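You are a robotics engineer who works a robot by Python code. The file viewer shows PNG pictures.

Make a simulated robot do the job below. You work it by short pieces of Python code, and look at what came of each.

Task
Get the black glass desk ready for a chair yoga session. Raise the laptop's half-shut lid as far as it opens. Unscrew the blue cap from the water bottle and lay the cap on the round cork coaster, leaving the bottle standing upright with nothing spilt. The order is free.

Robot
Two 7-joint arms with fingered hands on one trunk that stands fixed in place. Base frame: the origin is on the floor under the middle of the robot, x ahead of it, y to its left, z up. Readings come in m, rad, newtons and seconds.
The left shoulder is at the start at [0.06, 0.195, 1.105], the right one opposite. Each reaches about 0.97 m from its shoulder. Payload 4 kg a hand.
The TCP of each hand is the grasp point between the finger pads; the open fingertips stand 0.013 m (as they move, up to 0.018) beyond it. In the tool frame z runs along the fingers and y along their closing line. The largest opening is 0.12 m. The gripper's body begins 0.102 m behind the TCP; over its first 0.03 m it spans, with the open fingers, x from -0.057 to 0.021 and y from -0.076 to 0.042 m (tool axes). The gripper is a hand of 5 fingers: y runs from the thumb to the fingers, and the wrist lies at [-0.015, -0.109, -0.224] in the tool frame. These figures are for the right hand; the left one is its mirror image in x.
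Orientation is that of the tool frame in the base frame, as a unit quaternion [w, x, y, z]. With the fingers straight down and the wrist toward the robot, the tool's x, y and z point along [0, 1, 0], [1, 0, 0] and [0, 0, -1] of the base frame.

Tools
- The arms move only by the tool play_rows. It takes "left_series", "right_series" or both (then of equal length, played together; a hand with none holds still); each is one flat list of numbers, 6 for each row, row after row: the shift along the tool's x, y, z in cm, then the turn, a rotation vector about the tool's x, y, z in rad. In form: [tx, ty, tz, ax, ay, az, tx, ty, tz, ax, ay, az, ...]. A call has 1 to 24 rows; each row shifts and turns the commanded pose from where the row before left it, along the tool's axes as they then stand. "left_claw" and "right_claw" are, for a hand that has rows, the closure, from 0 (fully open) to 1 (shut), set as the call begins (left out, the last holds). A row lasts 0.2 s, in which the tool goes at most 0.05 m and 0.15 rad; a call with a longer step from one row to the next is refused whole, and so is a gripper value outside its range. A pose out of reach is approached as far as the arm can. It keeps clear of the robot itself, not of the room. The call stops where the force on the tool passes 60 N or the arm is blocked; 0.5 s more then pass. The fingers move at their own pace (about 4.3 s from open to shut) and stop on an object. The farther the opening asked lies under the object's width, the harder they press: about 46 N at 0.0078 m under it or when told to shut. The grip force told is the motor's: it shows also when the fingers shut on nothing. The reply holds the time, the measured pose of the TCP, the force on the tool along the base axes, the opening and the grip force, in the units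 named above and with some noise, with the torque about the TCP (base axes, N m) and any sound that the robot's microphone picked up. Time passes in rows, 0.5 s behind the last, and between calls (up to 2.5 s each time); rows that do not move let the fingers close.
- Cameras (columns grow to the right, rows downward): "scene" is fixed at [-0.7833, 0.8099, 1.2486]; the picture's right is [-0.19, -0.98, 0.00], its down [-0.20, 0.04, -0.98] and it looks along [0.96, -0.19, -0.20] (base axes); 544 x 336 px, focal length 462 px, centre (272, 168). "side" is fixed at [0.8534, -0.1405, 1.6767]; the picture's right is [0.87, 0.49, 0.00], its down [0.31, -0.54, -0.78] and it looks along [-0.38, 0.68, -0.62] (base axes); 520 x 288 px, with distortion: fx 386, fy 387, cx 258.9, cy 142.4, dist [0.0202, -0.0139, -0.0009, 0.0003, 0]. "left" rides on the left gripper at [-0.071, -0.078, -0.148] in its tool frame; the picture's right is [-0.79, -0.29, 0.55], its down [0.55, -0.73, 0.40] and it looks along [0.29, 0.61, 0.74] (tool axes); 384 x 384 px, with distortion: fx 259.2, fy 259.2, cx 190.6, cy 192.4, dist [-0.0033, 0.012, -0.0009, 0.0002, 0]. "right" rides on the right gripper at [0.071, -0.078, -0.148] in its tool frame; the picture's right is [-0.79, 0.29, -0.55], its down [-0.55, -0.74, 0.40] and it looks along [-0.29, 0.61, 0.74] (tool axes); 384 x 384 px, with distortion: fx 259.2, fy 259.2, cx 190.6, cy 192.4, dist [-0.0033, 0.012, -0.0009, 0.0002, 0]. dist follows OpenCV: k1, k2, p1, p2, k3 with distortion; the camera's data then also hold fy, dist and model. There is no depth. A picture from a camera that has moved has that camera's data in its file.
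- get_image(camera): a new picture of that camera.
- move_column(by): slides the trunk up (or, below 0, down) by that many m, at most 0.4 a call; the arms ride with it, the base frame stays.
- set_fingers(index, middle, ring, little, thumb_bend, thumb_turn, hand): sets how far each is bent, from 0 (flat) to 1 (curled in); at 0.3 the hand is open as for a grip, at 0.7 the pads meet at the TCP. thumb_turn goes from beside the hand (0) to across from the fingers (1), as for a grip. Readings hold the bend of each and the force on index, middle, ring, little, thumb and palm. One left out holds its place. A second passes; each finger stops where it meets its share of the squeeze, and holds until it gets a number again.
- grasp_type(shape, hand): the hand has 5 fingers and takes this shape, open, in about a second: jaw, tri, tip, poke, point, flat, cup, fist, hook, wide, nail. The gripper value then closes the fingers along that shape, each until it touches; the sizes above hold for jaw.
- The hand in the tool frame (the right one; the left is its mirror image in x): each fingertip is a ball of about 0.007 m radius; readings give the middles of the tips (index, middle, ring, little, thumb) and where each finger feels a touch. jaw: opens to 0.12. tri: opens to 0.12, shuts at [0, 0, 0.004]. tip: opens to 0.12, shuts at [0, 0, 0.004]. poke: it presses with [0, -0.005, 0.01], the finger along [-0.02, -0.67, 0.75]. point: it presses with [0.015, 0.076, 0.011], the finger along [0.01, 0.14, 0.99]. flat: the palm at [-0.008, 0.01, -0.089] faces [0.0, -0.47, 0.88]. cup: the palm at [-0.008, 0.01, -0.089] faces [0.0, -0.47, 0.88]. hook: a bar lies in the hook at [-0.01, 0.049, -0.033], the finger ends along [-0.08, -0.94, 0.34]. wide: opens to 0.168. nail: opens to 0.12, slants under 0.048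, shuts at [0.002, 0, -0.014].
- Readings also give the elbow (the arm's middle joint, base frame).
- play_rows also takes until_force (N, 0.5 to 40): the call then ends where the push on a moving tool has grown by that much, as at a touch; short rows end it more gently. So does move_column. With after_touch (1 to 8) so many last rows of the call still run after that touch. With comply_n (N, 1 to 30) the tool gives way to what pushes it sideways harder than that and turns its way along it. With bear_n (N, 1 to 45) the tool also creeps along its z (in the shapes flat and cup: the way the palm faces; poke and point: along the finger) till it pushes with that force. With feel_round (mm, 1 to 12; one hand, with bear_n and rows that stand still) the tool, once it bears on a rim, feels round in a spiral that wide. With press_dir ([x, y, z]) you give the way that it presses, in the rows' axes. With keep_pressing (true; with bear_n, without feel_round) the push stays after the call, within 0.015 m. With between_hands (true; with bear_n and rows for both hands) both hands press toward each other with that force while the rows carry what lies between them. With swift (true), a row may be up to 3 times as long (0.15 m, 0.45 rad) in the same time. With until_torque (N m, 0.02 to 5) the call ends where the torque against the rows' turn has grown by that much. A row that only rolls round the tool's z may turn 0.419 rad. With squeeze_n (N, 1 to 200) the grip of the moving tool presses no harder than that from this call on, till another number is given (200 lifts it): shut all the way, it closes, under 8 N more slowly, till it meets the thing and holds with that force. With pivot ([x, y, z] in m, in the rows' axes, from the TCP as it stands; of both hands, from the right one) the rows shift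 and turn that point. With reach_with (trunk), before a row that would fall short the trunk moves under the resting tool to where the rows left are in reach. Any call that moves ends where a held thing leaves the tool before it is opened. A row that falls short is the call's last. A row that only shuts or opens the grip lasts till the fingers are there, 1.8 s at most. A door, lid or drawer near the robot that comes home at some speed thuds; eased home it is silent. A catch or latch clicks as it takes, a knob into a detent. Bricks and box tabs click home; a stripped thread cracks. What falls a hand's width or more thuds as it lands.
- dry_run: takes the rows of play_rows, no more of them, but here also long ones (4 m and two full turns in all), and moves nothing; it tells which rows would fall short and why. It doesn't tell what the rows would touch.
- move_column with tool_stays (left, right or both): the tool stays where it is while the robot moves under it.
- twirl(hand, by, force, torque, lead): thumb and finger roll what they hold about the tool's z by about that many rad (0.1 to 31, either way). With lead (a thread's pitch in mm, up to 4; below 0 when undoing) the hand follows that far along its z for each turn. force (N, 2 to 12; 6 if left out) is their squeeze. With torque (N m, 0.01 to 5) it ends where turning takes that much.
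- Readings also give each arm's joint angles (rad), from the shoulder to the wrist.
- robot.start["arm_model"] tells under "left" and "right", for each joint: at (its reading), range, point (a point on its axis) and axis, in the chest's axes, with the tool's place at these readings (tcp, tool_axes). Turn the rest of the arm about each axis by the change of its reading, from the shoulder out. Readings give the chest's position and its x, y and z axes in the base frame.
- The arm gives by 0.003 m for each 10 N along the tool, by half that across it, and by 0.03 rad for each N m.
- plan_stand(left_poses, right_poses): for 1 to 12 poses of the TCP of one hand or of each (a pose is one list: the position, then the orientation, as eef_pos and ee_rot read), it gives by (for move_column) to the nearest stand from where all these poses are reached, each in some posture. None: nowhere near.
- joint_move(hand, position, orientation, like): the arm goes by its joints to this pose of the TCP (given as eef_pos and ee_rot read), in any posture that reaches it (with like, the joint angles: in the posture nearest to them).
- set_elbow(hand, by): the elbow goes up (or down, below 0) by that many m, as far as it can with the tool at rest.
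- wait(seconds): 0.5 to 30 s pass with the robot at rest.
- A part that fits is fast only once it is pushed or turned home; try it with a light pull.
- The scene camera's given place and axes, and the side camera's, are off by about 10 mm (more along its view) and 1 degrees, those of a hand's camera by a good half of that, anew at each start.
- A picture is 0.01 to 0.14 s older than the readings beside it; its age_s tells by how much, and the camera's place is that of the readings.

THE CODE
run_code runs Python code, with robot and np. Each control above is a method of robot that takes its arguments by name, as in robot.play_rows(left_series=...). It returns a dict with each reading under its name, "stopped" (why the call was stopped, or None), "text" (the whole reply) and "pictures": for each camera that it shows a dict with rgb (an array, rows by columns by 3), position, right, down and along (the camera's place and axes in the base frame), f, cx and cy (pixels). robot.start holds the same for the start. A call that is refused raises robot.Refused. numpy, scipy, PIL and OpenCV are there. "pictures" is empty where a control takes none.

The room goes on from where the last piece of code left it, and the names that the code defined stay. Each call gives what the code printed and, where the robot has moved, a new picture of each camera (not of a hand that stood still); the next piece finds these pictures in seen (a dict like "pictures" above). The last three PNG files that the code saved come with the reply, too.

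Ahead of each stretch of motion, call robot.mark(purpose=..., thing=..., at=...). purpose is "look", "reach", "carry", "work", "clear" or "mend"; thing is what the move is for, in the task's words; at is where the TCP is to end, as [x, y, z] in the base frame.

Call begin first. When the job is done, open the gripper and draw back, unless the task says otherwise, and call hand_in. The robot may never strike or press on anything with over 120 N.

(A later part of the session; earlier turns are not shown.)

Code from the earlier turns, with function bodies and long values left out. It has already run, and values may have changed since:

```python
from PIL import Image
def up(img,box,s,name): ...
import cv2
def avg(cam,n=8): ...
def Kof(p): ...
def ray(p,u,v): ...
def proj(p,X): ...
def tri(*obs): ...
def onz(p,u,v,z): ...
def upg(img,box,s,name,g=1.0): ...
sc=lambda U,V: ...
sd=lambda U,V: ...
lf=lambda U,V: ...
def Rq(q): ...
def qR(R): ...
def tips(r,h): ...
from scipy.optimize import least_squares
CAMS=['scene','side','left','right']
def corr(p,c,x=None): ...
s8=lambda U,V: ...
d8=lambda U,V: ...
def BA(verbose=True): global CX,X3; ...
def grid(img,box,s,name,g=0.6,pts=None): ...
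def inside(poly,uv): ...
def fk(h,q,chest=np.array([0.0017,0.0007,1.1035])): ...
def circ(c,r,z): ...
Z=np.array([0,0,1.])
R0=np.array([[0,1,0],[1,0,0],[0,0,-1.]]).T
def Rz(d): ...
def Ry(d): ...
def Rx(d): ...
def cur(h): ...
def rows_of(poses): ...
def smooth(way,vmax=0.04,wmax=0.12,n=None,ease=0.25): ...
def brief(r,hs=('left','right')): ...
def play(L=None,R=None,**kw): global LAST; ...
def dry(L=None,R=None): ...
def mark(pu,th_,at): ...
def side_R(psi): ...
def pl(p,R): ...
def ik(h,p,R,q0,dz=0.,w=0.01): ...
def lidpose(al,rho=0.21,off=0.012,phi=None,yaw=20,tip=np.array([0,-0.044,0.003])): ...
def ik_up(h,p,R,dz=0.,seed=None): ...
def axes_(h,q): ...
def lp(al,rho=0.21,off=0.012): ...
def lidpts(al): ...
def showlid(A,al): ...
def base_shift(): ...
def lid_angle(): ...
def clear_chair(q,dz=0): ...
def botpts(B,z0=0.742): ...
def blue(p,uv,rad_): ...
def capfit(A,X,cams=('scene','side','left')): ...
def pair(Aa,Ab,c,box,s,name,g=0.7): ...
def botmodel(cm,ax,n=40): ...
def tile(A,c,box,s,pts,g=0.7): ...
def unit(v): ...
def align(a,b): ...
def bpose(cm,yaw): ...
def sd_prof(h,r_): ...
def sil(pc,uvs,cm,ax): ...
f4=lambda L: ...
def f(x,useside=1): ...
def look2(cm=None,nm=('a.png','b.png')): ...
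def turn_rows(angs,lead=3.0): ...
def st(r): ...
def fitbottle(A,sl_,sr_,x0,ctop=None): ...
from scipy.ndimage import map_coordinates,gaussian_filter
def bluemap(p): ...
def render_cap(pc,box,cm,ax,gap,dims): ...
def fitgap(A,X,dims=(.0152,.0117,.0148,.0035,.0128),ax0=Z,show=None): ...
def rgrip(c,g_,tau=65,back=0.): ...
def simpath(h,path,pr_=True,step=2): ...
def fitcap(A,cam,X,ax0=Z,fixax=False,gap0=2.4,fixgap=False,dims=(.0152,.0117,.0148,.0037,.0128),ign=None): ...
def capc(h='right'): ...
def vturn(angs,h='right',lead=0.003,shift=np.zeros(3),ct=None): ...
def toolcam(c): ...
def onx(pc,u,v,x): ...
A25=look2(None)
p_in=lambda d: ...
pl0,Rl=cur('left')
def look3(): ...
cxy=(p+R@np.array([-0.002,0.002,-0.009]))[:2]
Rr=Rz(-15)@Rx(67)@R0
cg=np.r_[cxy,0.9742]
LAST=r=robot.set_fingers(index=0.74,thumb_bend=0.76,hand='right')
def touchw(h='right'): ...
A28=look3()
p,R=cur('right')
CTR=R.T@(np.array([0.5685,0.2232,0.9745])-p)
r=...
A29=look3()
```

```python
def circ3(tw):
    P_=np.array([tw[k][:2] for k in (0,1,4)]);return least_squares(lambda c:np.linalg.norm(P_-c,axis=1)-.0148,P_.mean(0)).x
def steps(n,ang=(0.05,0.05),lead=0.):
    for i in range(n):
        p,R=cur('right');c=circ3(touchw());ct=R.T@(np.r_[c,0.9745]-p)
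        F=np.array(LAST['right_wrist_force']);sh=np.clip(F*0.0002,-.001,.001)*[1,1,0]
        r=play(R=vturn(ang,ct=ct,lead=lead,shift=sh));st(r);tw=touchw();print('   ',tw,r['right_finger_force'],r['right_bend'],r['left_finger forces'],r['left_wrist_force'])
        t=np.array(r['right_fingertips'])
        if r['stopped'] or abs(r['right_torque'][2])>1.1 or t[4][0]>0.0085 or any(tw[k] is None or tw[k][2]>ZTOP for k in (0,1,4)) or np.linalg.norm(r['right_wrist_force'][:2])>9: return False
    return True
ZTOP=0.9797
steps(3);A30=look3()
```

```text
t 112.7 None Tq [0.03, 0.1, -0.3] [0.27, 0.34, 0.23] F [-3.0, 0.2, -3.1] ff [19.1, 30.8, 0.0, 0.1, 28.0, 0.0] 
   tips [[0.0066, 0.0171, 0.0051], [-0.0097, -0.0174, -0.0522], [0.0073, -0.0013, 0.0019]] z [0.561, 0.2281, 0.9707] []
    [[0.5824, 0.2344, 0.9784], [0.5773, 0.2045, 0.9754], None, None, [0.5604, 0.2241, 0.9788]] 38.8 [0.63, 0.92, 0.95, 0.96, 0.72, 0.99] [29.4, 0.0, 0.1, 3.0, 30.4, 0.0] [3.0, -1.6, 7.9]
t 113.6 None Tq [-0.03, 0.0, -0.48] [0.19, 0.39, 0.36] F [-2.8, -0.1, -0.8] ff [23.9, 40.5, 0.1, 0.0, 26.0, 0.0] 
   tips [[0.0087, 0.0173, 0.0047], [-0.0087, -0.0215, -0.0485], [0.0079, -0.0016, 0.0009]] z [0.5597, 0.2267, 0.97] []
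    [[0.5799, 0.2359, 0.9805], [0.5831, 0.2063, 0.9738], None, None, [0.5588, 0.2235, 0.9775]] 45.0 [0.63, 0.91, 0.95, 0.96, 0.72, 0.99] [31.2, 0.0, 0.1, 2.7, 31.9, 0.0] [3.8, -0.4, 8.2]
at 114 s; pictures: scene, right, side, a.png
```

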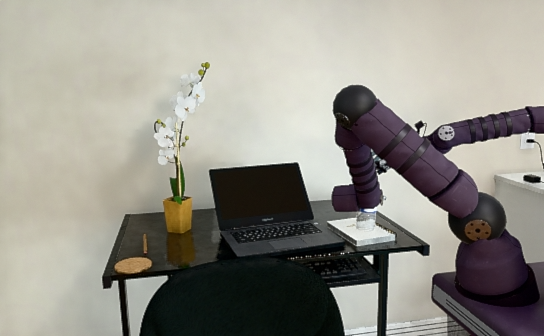

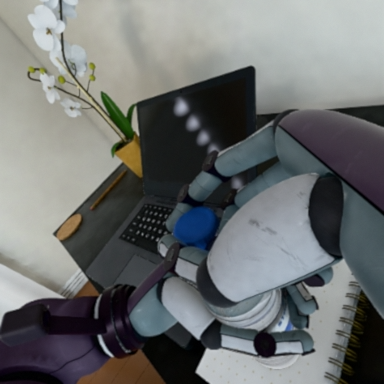

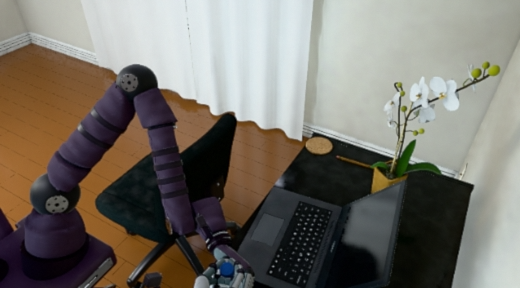

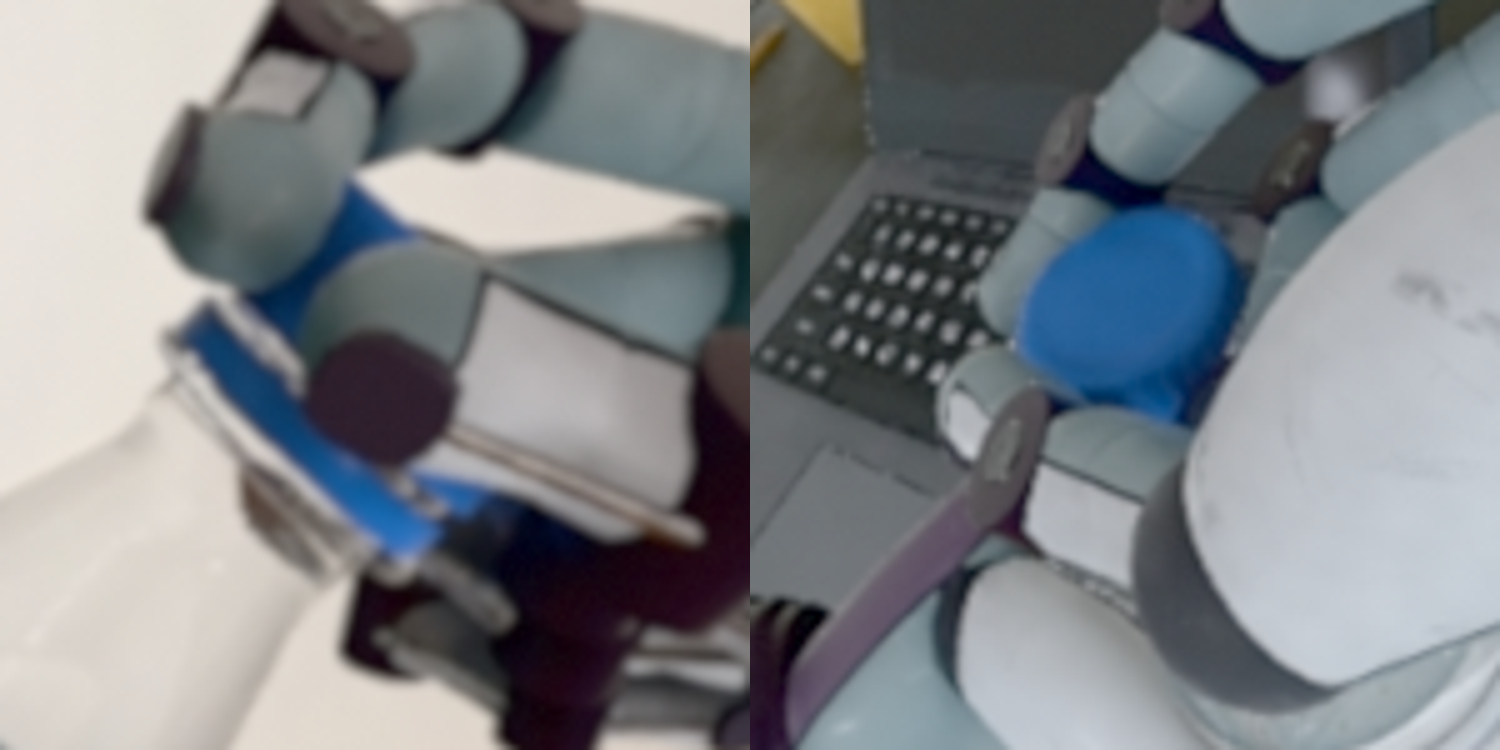

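```python
A30={c:avg(c,16) for c in ('left','right')}
def enh(A,c,box,s,k=12):
    g=A[c]['rgb'].mean(2);g=np.log(g+8);hp=gaussian_filter(g,0.5)-gaussian_filter(g,2.2)
    im=np.clip(128+hp*128*k,0,255)[box[1]:box[3],box[0]:box[2]]
    return np.repeat(cv2.resize(im.astype(np.uint8),None,fx=s,fy=s,interpolation=cv2.INTER_CUBIC)[...,None],3,2)
Image.fromarray(np.hstack([enh(A,'right',(165,198,230,263),8) for A in (A28,A29,A30)])).save('a.png')
Image.fromarray(np.vstack([np.hstack([tile(A,'left',(220,80,310,180),6,None,.7) for A in (A25,A29,A30)]),np.hstack([enh(A,'left',(220,80,310,180),6) for A in (A25,A29,A30)])])).save('b.png')
Image.fromarray(np.hstack([tile(A,'left',(0,220,200,384),4,None,.8) for A in (A28,A30)])).save('c.png')
```

```text
at 114 s; pictures: a.png, b.png, c.png
```

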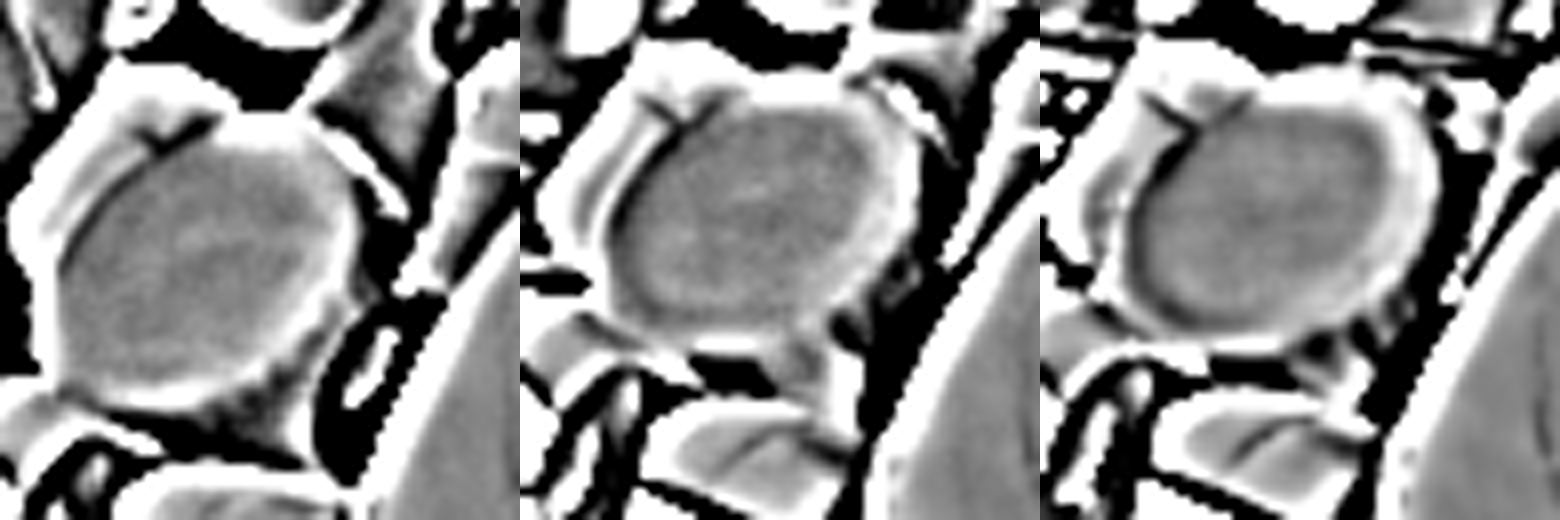

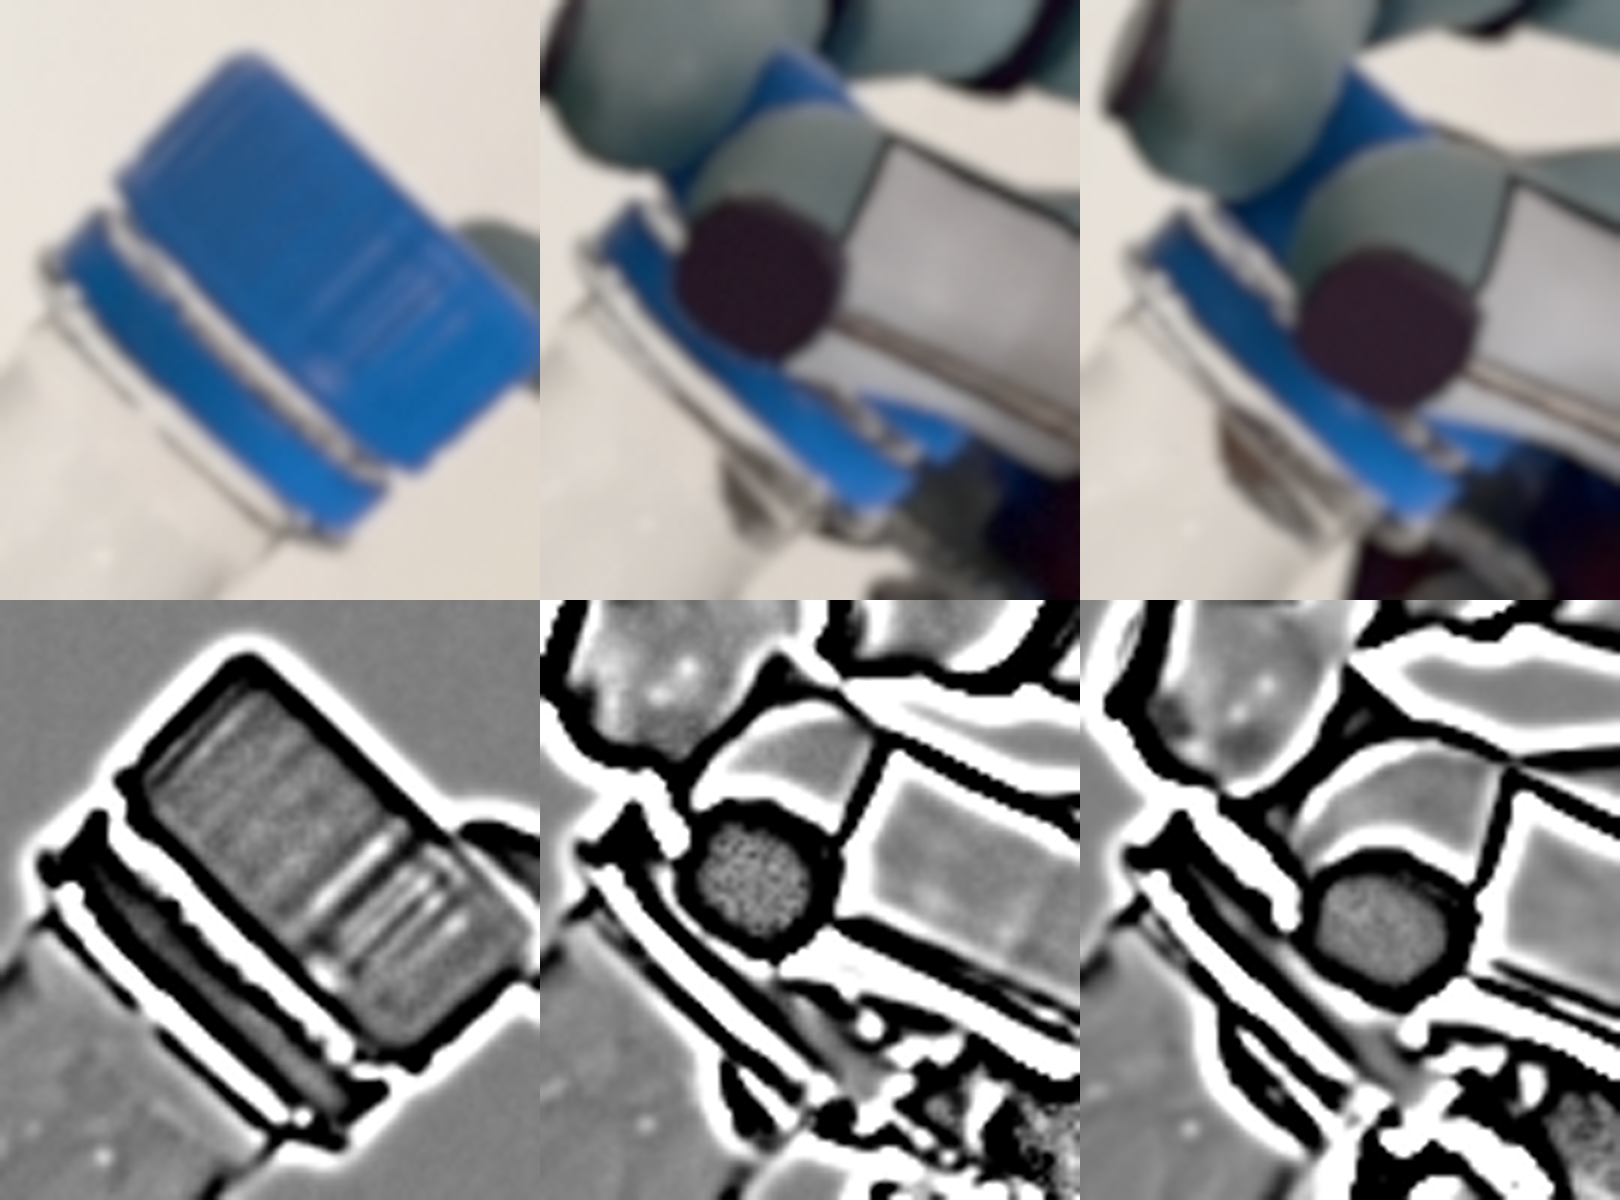

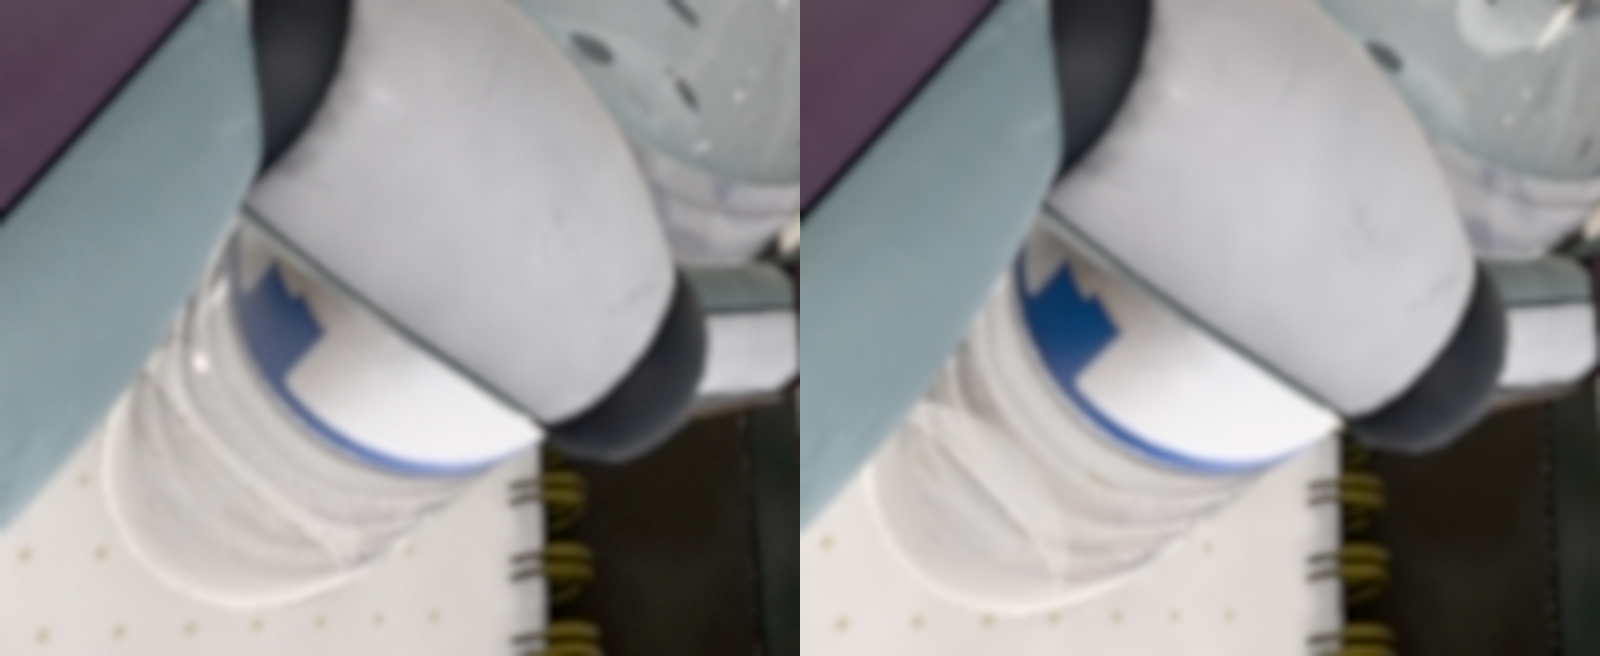

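```python
ZTOP=0.9815
def steps(n,ang=(0.05,0.05),dz=0.,tx=0.0105):
    for i in range(n):
        p,R=cur('right');c=circ3(touchw());ct=R.T@(np.r_[c,0.9745]-p)
        F=np.array(LAST['right_wrist_force']);sh=np.clip(F*0.0002,-.001,.001)*[1,1,0]+Z*dz
        r=play(R=vturn(ang,ct=ct,lead=0,shift=sh));st(r);tw=touchw();print('   ',tw,r['right_finger_force'],r['right_bend'],r['left_finger forces'],r['left_wrist_force'])
        t=np.array(r['right_fingertips'])
        if r['stopped'] or abs(r['right_torque'][2])>1.1 or t[4][0]>tx or any(tw[k] is None or tw[k][2]>ZTOP for k in (0,1,4)) or np.linalg.norm(r['right_wrist_force'][:2])>9: return False
    return True
steps(3,dz=-0.0006);A31=look3();print(LAST['right_joint angles'],LAST.get("right joints allow a turn about the tool's z of"))
```

```text
t 114.5 None Tq [-0.06, 0.08, -0.56] [0.11, 0.33, 0.38] F [-3.8, -1.3, -1.3] ff [24.4, 38.6, 0.0, 0.1, 23.5, 0.0] 
   tips [[0.0094, 0.0186, 0.0055], [-0.0087, -0.0215, -0.0485], [0.0079, -0.0005, 0.0008]] z [0.5581, 0.2249, 0.9694] []
    [[0.5768, 0.2364, 0.9778], [0.5825, 0.2071, 0.9738], None, None, [0.5589, 0.2233, 0.9782]] 42.9 [0.62, 0.91, 0.95, 0.96, 0.73, 0.99] [32.3, 0.1, 0.0, 2.6, 31.7, 0.0] [5.8, 0.5, 7.2]
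t 115.3 None Tq [-0.06, 0.05, -0.52] [0.05, 0.34, 0.25] F [-3.8, -1.6, 0.2] ff [24.5, 32.5, 0.0, 0.0, 20.6, 0.0] 
   tips [[0.0096, 0.0205, 0.0063], [-0.0087, -0.0215, -0.0485], [0.0075, -0.0002, 0.0004]] z [0.5569, 0.2224, 0.9701] []
    [[0.5747, 0.237, 0.9791], [0.583, 0.2087, 0.9741], None, None, [0.5599, 0.2221, 0.9784]] 38.7 [0.61, 0.9, 0.95, 0.96, 0.74, 0.99] [32.7, 0.0, 0.1, 3.0, 31.6, 0.0] [4.9, 0.3, 7.8]
t 116.3 None Tq [-0.04, 0.03, -0.5] [0.04, 0.41, 0.22] F [-5.4, -2.4, 0.1] ff [25.6, 30.3, 0.0, 0.0, 20.1, 0.0] 
   tips [[0.01, 0.0205, 0.0055], [-0.0087, -0.0215, -0.0485], [0.0088, 0.0011, 0.0012]] z [0.5561, 0.2202, 0.9708] []
    [[0.5759, 0.2367, 0.9809], [0.5834, 0.2082, 0.9744], None, None, [0.5597, 0.2201, 0.9793]] 38.3 [0.6, 0.91, 0.95, 0.96, 0.74, 0.99] [33.6, 0.0, 0.0, 2.8, 31.2, 0.0] [6.3, 1.5, 8.2]
[0.344, 1.285, 1.431, 1.552, -0.714, 0.674, 0.588] [1.745, -1.571]
at 116 s; pictures: scene, right, side, a.png
```

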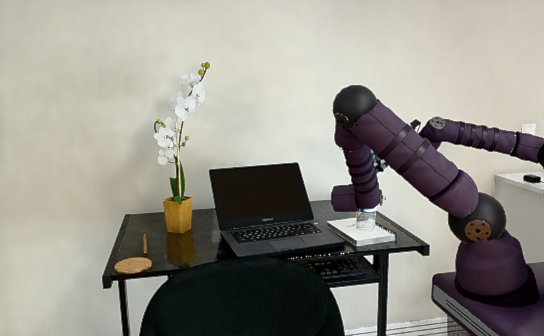

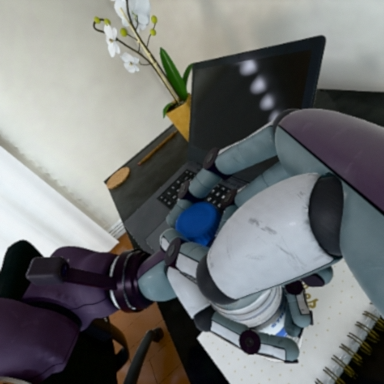

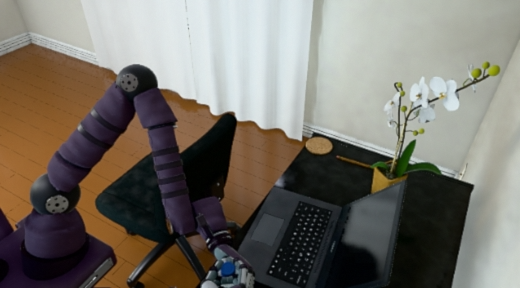

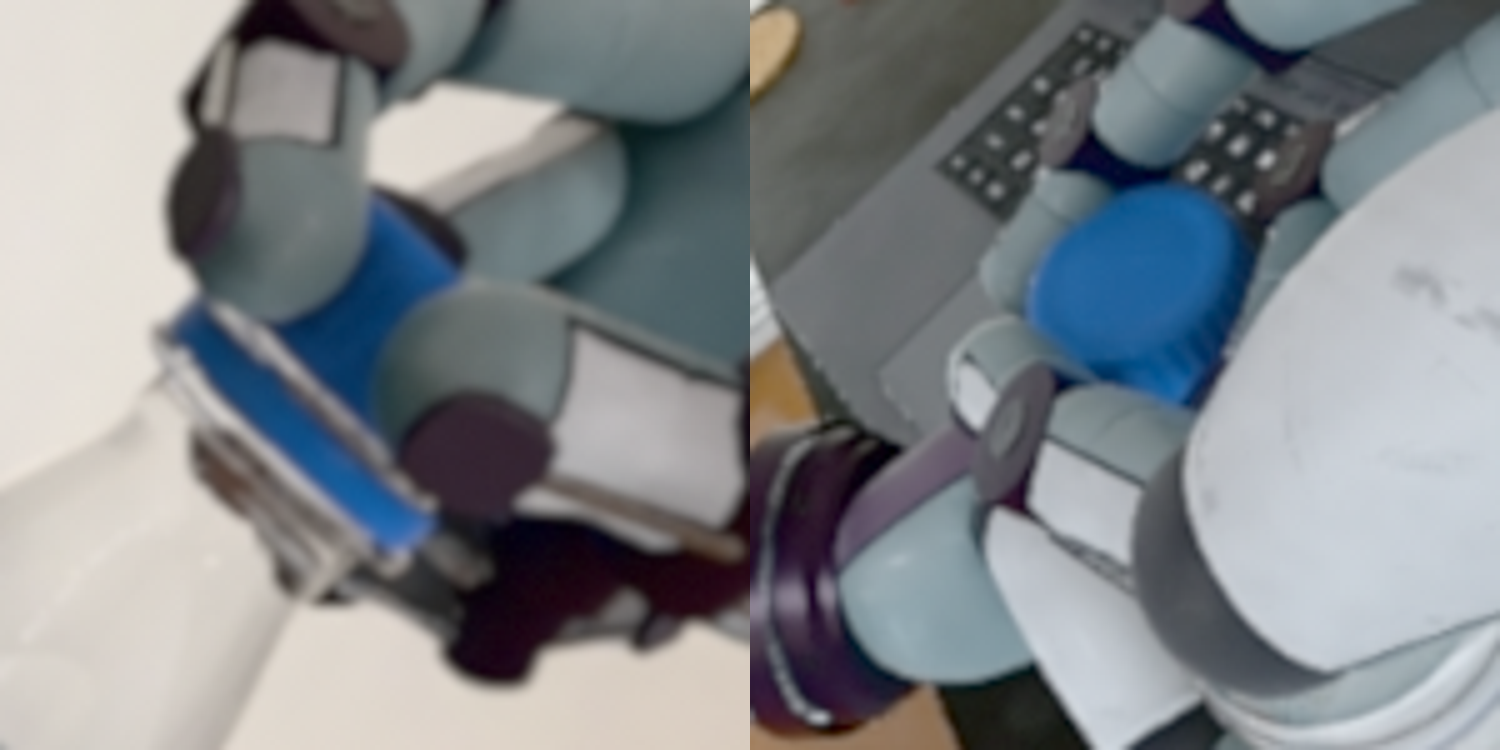

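```python
A31={c:avg(c,12) for c in ('left','right')}
def strip(A,p0,p1,w=60,h=60,s=10):
    p0,p1=np.array(p0),np.array(p1);e=unit(p1-p0);n=np.array([e[1],-e[0]]);c=(p0+p1)/2;L=np.linalg.norm(p1-p0)/70
    u,v=np.meshgrid(np.linspace(-42,42,84*6),np.linspace(52,-14,66*6))
    xy=c+L*(u[...,None]*e+v[...,None]*n)-.5
    return np.stack([map_coordinates(A['left']['rgb'][...,k],[xy[...,1],xy[...,0]],order=3) for k in range(3)],-1)
s25=strip(A25,(220+40/6,80+258/6),(220+340/6,80+547/6));s31=strip(A31,(195+153/5,55+338/5),(195+402/5,55+570/5))
s30=strip(A30,(220+(1125-1080)/6,80+258/6),(220+(1420-1080)/6,80+545/6))
Image.fromarray((255*(np.clip(np.hstack([s25,s30,s31]),0,255)/255)**.7).astype(np.uint8)).save('a.png')
for s_ in (s25,s30,s31):
    for c0 in (130,170,210,250):
        a=s_[:,c0:c0+30].mean(1);b=(a[:,2]-a[:,0])/(a[:,2]+a[:,0]+20);z=np.where(np.diff((b>0.22).astype(int)))[0];print(c0,z,end=' | ')
    print()
Image.fromarray(np.hstack([tile(A,'right',(165,195,230,260),11,None,.5) for A in (A30,A31)])).save('b.png')
```

```text
130 [ 11 219 254 317] | 170 [ 11 222 253 319] | 210 [ 11 223 258 319] | 250 [ 11 224 259 319] | 
130 [  7  60 142 204 246 303] | 170 [244 305] | 210 [247 305] | 250 [252 305] | 
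130 [ 41 181 201 244 303] | 170 [207 239 304] | 210 [210 244 306] | 250 [ 43  89 210 244 306] |
at 116 s; pictures: a.png, b.png
```

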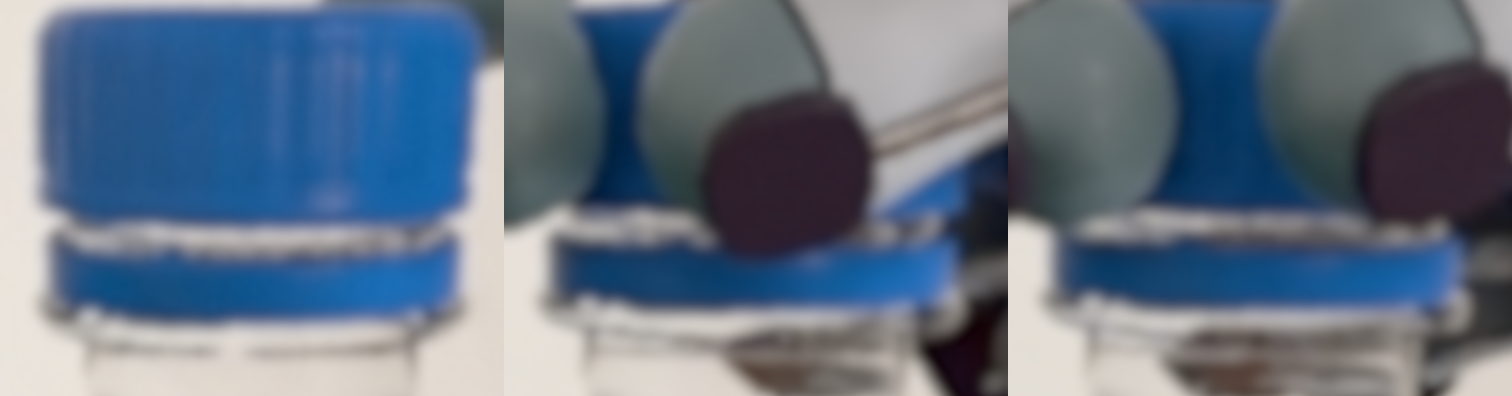

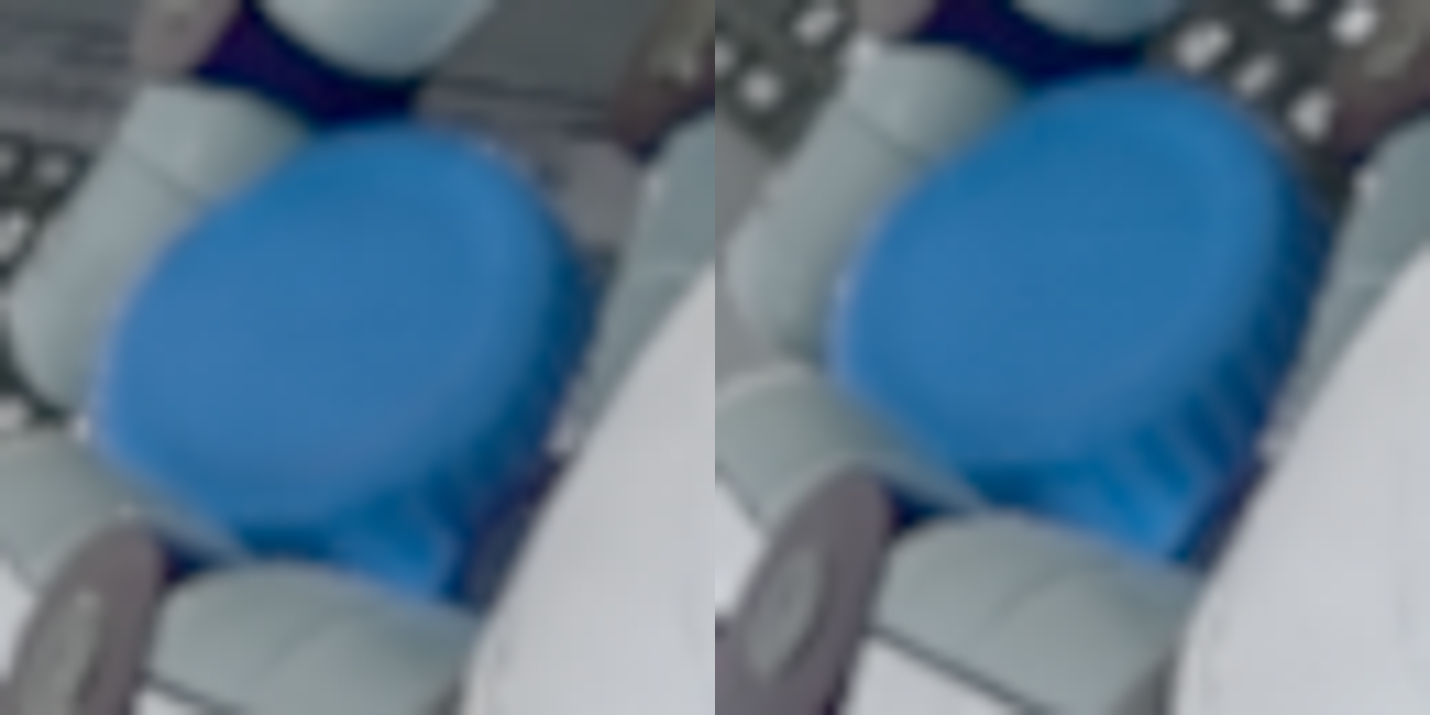

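```python
A31={c:avg(c,30) for c in ('left','right')}
steps(1,ang=(0.03,0.03),dz=-0.0006)
A32={c:avg(c,30) for c in ('left','right')}
sa=strip(A31,(195+153/5,55+338/5),(195+402/5,55+570/5));sb=strip(A32,(195+153/5,55+338/5),(195+402/5,55+570/5))
from scipy.ndimage import gaussian_filter1d
def hp(s_):
    g=np.log(s_.mean(2)+5);g=gaussian_filter1d(g,25,axis=0);return np.clip(128+(gaussian_filter1d(g,3,axis=1)-gaussian_filter1d(g,10,axis=1))*9000,0,255)
top=(255*(np.clip(np.hstack([sa,sb]),0,255)/255)**.7);bot=np.repeat(np.hstack([hp(sa),hp(sb)])[...,None],3,2)
Image.fromarray(np.vstack([top,bot]).astype(np.uint8)).save('a.png')
Image.fromarray(np.vstack([np.hstack([tile(A,'right',(165,195,230,260),9,None,.5) for A in (A31,A32)]),np.hstack([enh(A,'right',(165,195,230,260),9,8) for A in (A31,A32)])])).save('b.png')
```

```text
t 117.0 None Tq [0.0, 0.02, -0.35] [-0.09, 0.73, 0.08] F [-5.4, -2.2, 0.2] ff [25.3, 31.4, 0.1, 0.1, 20.1, 0.0] 
   tips [[0.01, 0.0197, 0.0063], [-0.0092, -0.0227, -0.0472], [0.009, 0.0016, 0.0014]] z [0.556, 0.22, 0.9708] []
    [[0.5734, 0.2382, 0.9816], [0.5833, 0.209, 0.9753], None, None, [0.5593, 0.2205, 0.9791]] 38.0 [0.6, 0.9, 0.95, 0.96, 0.74, 0.99] [33.0, 0.0, 0.1, 3.9, 31.7, 0.0] [5.4, 1.1, 6.4]
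at 117 s; pictures: scene, right, side, a.png, b.png
```

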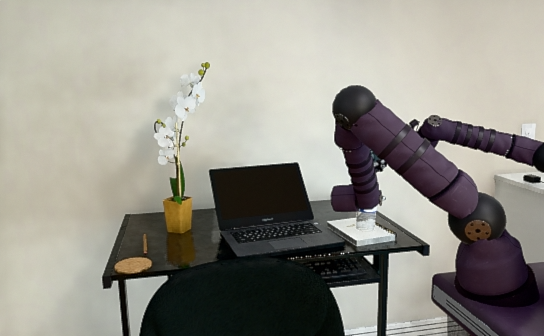

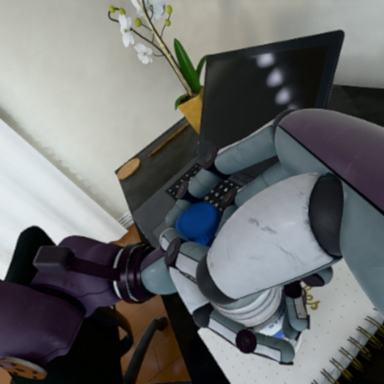

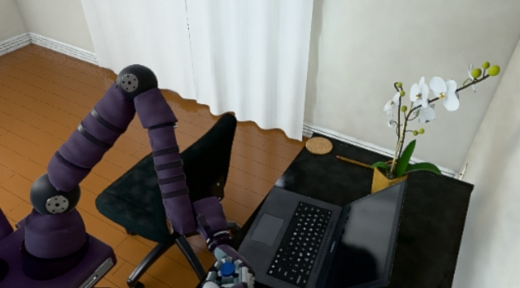

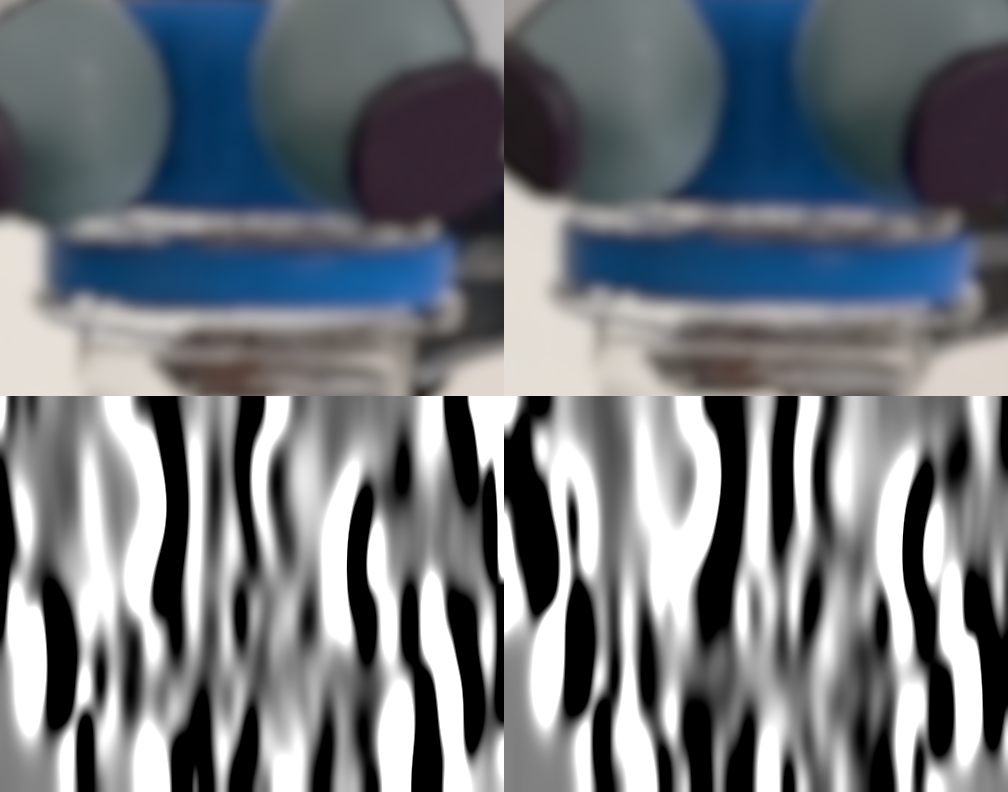

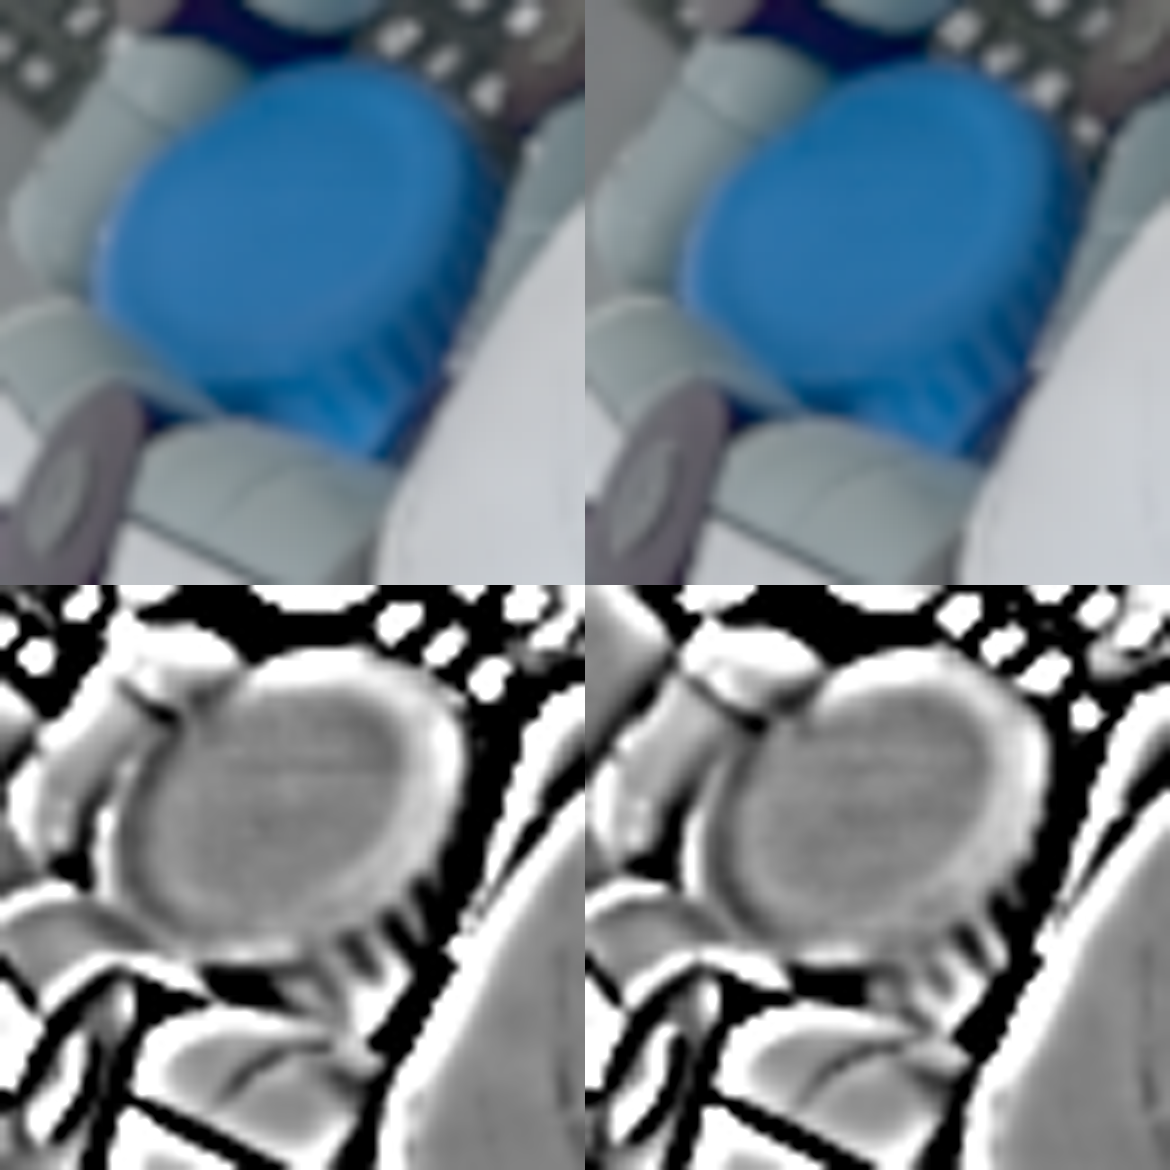

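```python
LAST=r=robot.wait(seconds=1.0);print(r['text'])
```

```text
clock: 118.0
left_eef_pos: [0.5883, 0.1834, 0.8692]
left_ee_rot: [0.484, 0.478, 0.643, -0.351]
left_wrist_force: [7.8, 1.1, 7.9]
left_mean force: [6.58, 1.56, 5.84]
left_torque: [0.06, 0.29, 0.08]
left_grip_width: 0.0109
left_finger_force: 30.2
left_shape: jaw
left_bend: [0.72, 0.74, 0.71, 0.63, 0.63, 1.0]
left_finger forces: [32.5, 0.0, 0.0, 2.8, 28.3, 0.1]
left_fingertips: [[-0.0042, 0.0013, 0.0015], [0.0103, -0.0076, -0.0015], [0.0254, 0.0026, -0.002], [0.0422, 0.0211, -0.016], [0.002, -0.0231, 0.0028]]
left_touch: [[-0.0083, 0.0279, -0.0485], -, -, [0.0422, 0.0205, -0.0212], [0.0011, -0.0319, -0.0418]]
left_joint angles: [1.002, 0.457, 0.724, 2.354, -1.037, -0.675, 1.288]
left_elbow: [0.1786, 0.4284, 1.1892]
right_eef_pos: [0.5561, 0.2204, 0.9705]
right_ee_rot: [-0.509, 0.32, 0.77, 0.21]
right_wrist_force: [-4.6, -0.9, 0.9]
right_mean force: [-6.85, -2.21, -0.02]
right_torque: [0.04, 0.07, -0.43]
right_grip_width: 0.0033
right_finger_force: 40.9
right_shape: fingers
right_bend: [0.6, 0.92, 0.95, 0.96, 0.74, 0.99]
right_finger forces: [29.6, 32.5, 0.0, 0.0, 19.7, 0.0]
right_fingertips: [[0.01, 0.0197, 0.0063], [-0.0097, -0.016, -0.0546], [-0.0241, -0.0097, -0.0658], [-0.0369, -0.0104, -0.0731], [0.0093, 0.0032, 0.0]]
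right_touch: [[0.01, 0.0259, -0.005], [-0.0059, 0.0182, -0.0279], -, -, [0.0074, 0.0041, -0.0061]]
right_joint angles: [0.321, 1.333, 1.471, 1.477, -0.696, 0.78, 0.517]
right_elbow: [0.3982, -0.2903, 1.0015]
trunk travel left (down, up): [-0.374, 0.216]
chest position: [0.0026, -0.0001, 0.9524]
chest axes: [[1.0, -0.0001, -0.002], [0.0001, 1.0, -0.0007], [0.002, 0.0007, 1.0]]
at 118 s; pictures: scene, side
```

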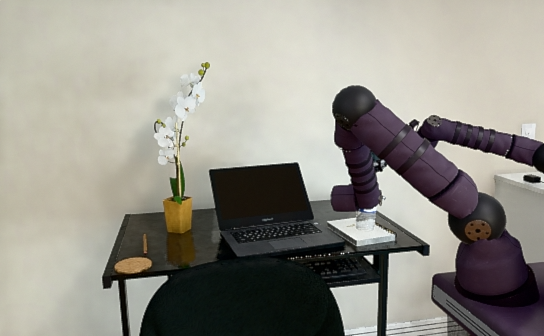

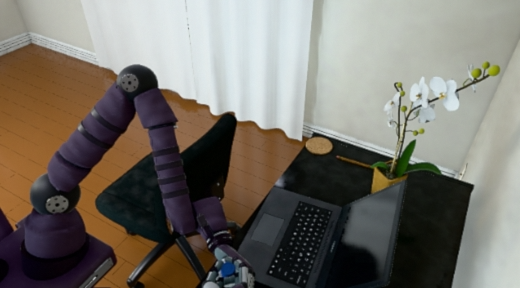

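```python
mark('mend','blue cap',[0.567,0.223,0.974])
LAST=r=robot.set_fingers(index=0.48,thumb_bend=0.36,hand='right');st(r)
A33={c:avg(c,3) for c in ('left','right')};c33=capfit(A33,np.array([0.569,0.223,0.972]),('left','right'));print(c33)
cg=np.r_[c33[0][:2],0.9745]
def rpose(ct,g_,tau,roll=0.):
    Rr=Rz(g_)@Rx(tau)@R0@Rz(roll);return cg-Rr@np.array(ct),Rr
p,R=cur('right');print(R.T@(cg-p),np.degrees(np.arctan2(R[1,1],R[0,1])))
way=[cur('right'),rpose([0.003,0.003,0.004],30,72),rpose([0.007,-0.012,0.033],-18,86)]
pa=smooth(way,wmax=0.11);print(len(pa));simpath('right',pa+[rpose([0.005,-0.022,-0.04],g_,86) for g_ in range(-18,60,6)],True,3);print(dry(R=pa))
```

```text
t 119.6 None Tq [0.0, -0.03, -0.03] [-0.06, 0.15, 0.1] F [0.7, -0.9, 0.5] ff [0.0, 1.7, 0.1, 0.0, 0.0, 0.1] 
   tips [[0.0117, 0.0385, 0.0062], [-0.0079, -0.0202, -0.0436], [0.001, -0.0559, 0.0044]] z [0.5563, 0.2198, 0.9694] []
(array([0.5671, 0.2186, 0.9731]), [0.0006, 0.0006])
[ 0.0012  0.0067 -0.0099] 45.76539997330768
16
0 [0.556 0.22  0.969] [ 0.31  1.34  1.47  1.45 -0.7   0.81  0.5 ] 0.0 [ 0.4  -0.28  1.  ]
3 [0.562 0.217 0.971] [ 0.36  1.28  1.42  1.57 -0.7   0.63  0.6 ] 0.0 [ 0.39 -0.31  1.01]
6 [0.567 0.209 0.973] [ 0.4   1.02  1.19  1.84 -0.61  0.1   0.81] 0.0 [ 0.36 -0.34  1.08]
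9 [0.568 0.199 0.972] [ 0.25  0.75  0.93  2.03 -0.23 -0.38  0.78] 0.0 [ 0.32 -0.31  1.17]
12 [0.568 0.188 0.971] [ 0.1   0.69  0.83  2.14  0.12 -0.77  0.66] 0.0 [ 0.31 -0.28  1.19]
15 [0.568 0.183 0.97 ] [ 0.05  0.71  0.83  2.17  0.23 -0.94  0.63] 0.0 [ 0.31 -0.27  1.19]
18 [0.593 0.256 0.967] [ 0.02  0.88  0.83  1.93  0.05 -0.68  0.62] 0.0 [ 0.35 -0.25  1.15]
21 [0.58  0.262 0.967] [ 0.23  1.03  1.03  1.84 -0.35 -0.3   0.72] 0.0 [ 0.37 -0.29  1.09]
24 [0.566 0.264 0.967] [ 0.36  1.36  1.34  1.64 -0.56  0.25  0.61] 0.0 [ 0.4  -0.3   0.98]
27 [0.552 0.261 0.967] [ 0.26  1.57  1.54  1.32 -0.54  0.79  0.42] 0.0 [ 0.41 -0.25  0.93]
28 [0.548 0.26  0.967] [ 0.2   1.6   1.59  1.18 -0.52  0.97  0.37] 0.0 [ 0.41 -0.22  0.93]
every row is in reach
right fingertips at the last pose, as now bent (base frame): [[0.605, 0.178, 0.98], [0.534, 0.147, 0.964], [0.536, 0.122, 0.949], [0.532, 0.115, 0.937], [0.514, 0.204, 0.97]]
at 120 s; pictures: scene, right, side
```

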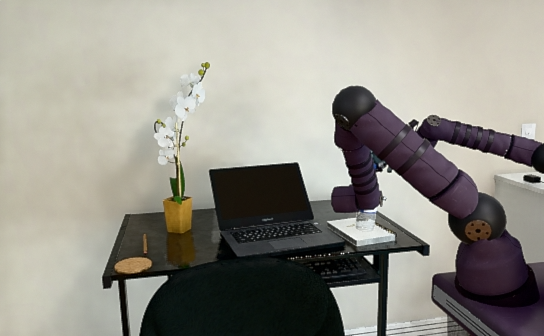

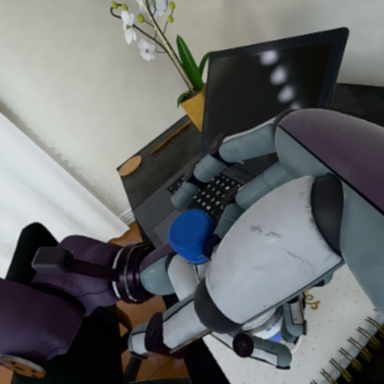

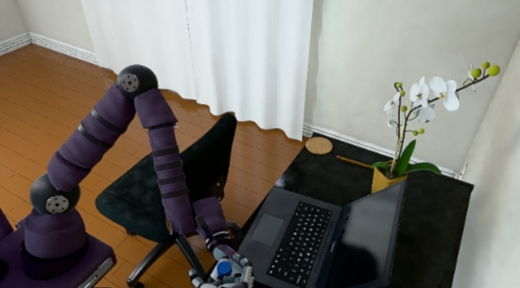

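```python
r=play(R=pa)
LAST=r=robot.set_fingers(index=0.98,middle=0.45,ring=1.0,little=1.0,thumb_bend=0.33,hand='right');brief(r)
A34={c:avg(c,4) for c in CAMS};c34=capfit(A34,cg,('left','right'));p,R=cur('right');print(c34,R.T@(c34[0]-p))
Image.fromarray(tile(A34,'right',(110,110,384,384),4,tips(LAST,'right'),.6)).save('a.png')
Image.fromarray(tile(A34,'left',(160,50,384,320),4,tips(LAST,'right'),.6)).save('b.png')
Image.fromarray(tile(A34,'side',(140,230,270,288),10,tips(LAST,'right'),.6)).save('c.png')
```

```text
t 125.3 stopped None
  left {'eef_pos': [0.5855, 0.1833, 0.868], 'ee_rot': [0.489, 0.482, 0.639, -0.347], 'wrist_force': [0.8, -0.2, 5.9], 'mean force': [-0.64, -0.39, 5.47], 'torque': [0.1, 0.03, 0.0], 'grip_width': 0.0103, 'finger_force': 29.9, 'bend': [0.72, 0.74, 0.71, 0.63, 0.6, 1.0], 'finger forces': [30.1, 0.0, 0.1, 3.4, 32.3, 0.0], 'fingertips': [[-0.0055, -0.0016, 0.0019], [0.0103, -0.0076, -0.0015], [0.0254, 0.0026, -0.002], [0.0417, 0.021, -0.0171], [-0.0005, -0.0243, 0.0034]], 'touch': [[-0.0103, 0.0266, -0.0476], None, None, [0.0422, 0.0194, -0.0201], [0.0, -0.033, -0.0428]], 'joint angles': [1.002, 0.459, 0.723, 2.356, -1.042, -0.684, 1.274], 'elbow': [0.1785, 0.4314, 1.1923]}
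  right {'eef_pos': [0.5677, 0.1832, 0.9689], 'ee_rot': [-0.404, 0.594, 0.427, 0.55], 'wrist_force': [0.3, 0.2, 0.5], 'mean force': [-0.07, -0.02, -0.08], 'torque': [0.01, 0.02, 0.0], 'grip_width': 0.0378, 'finger_force': 0.1, 'bend': [0.86, 0.46, 1.0, 1.0, 0.34, 0.99], 'finger forces': [0.1, 0.0, 0.1, 0.0, 0.0, 0.0], 'fingertips': [[0.0031, -0.0232, -0.0324], [-0.0107, 0.0431, 0.0034], [-0.0234, -0.0131, -0.0744], [-0.0355, -0.0117, -0.0787], [-0.0031, -0.0623, 0.0029]], 'joint angles': [-0.026, 0.668, 0.738, 2.175, 0.222, -0.944, 0.709], 'elbow': [0.3033, -0.2518, 1.2085]}
   {'chest position': [0.0008, 0.0004, 0.9514]} | clock: 125.3 | chest axes: [[1.0, 0.0, -0.0015], [0.0, 1.0, -0.0008], [0.0015, 0.0008, 1.0]]
(array([0.5691, 0.2186, 0.9712]), [0.002, 0.002]) [ 0.0046 -0.0096  0.0338]
at 125 s; pictures: scene, right, side, a.png, b.png, c.png
```

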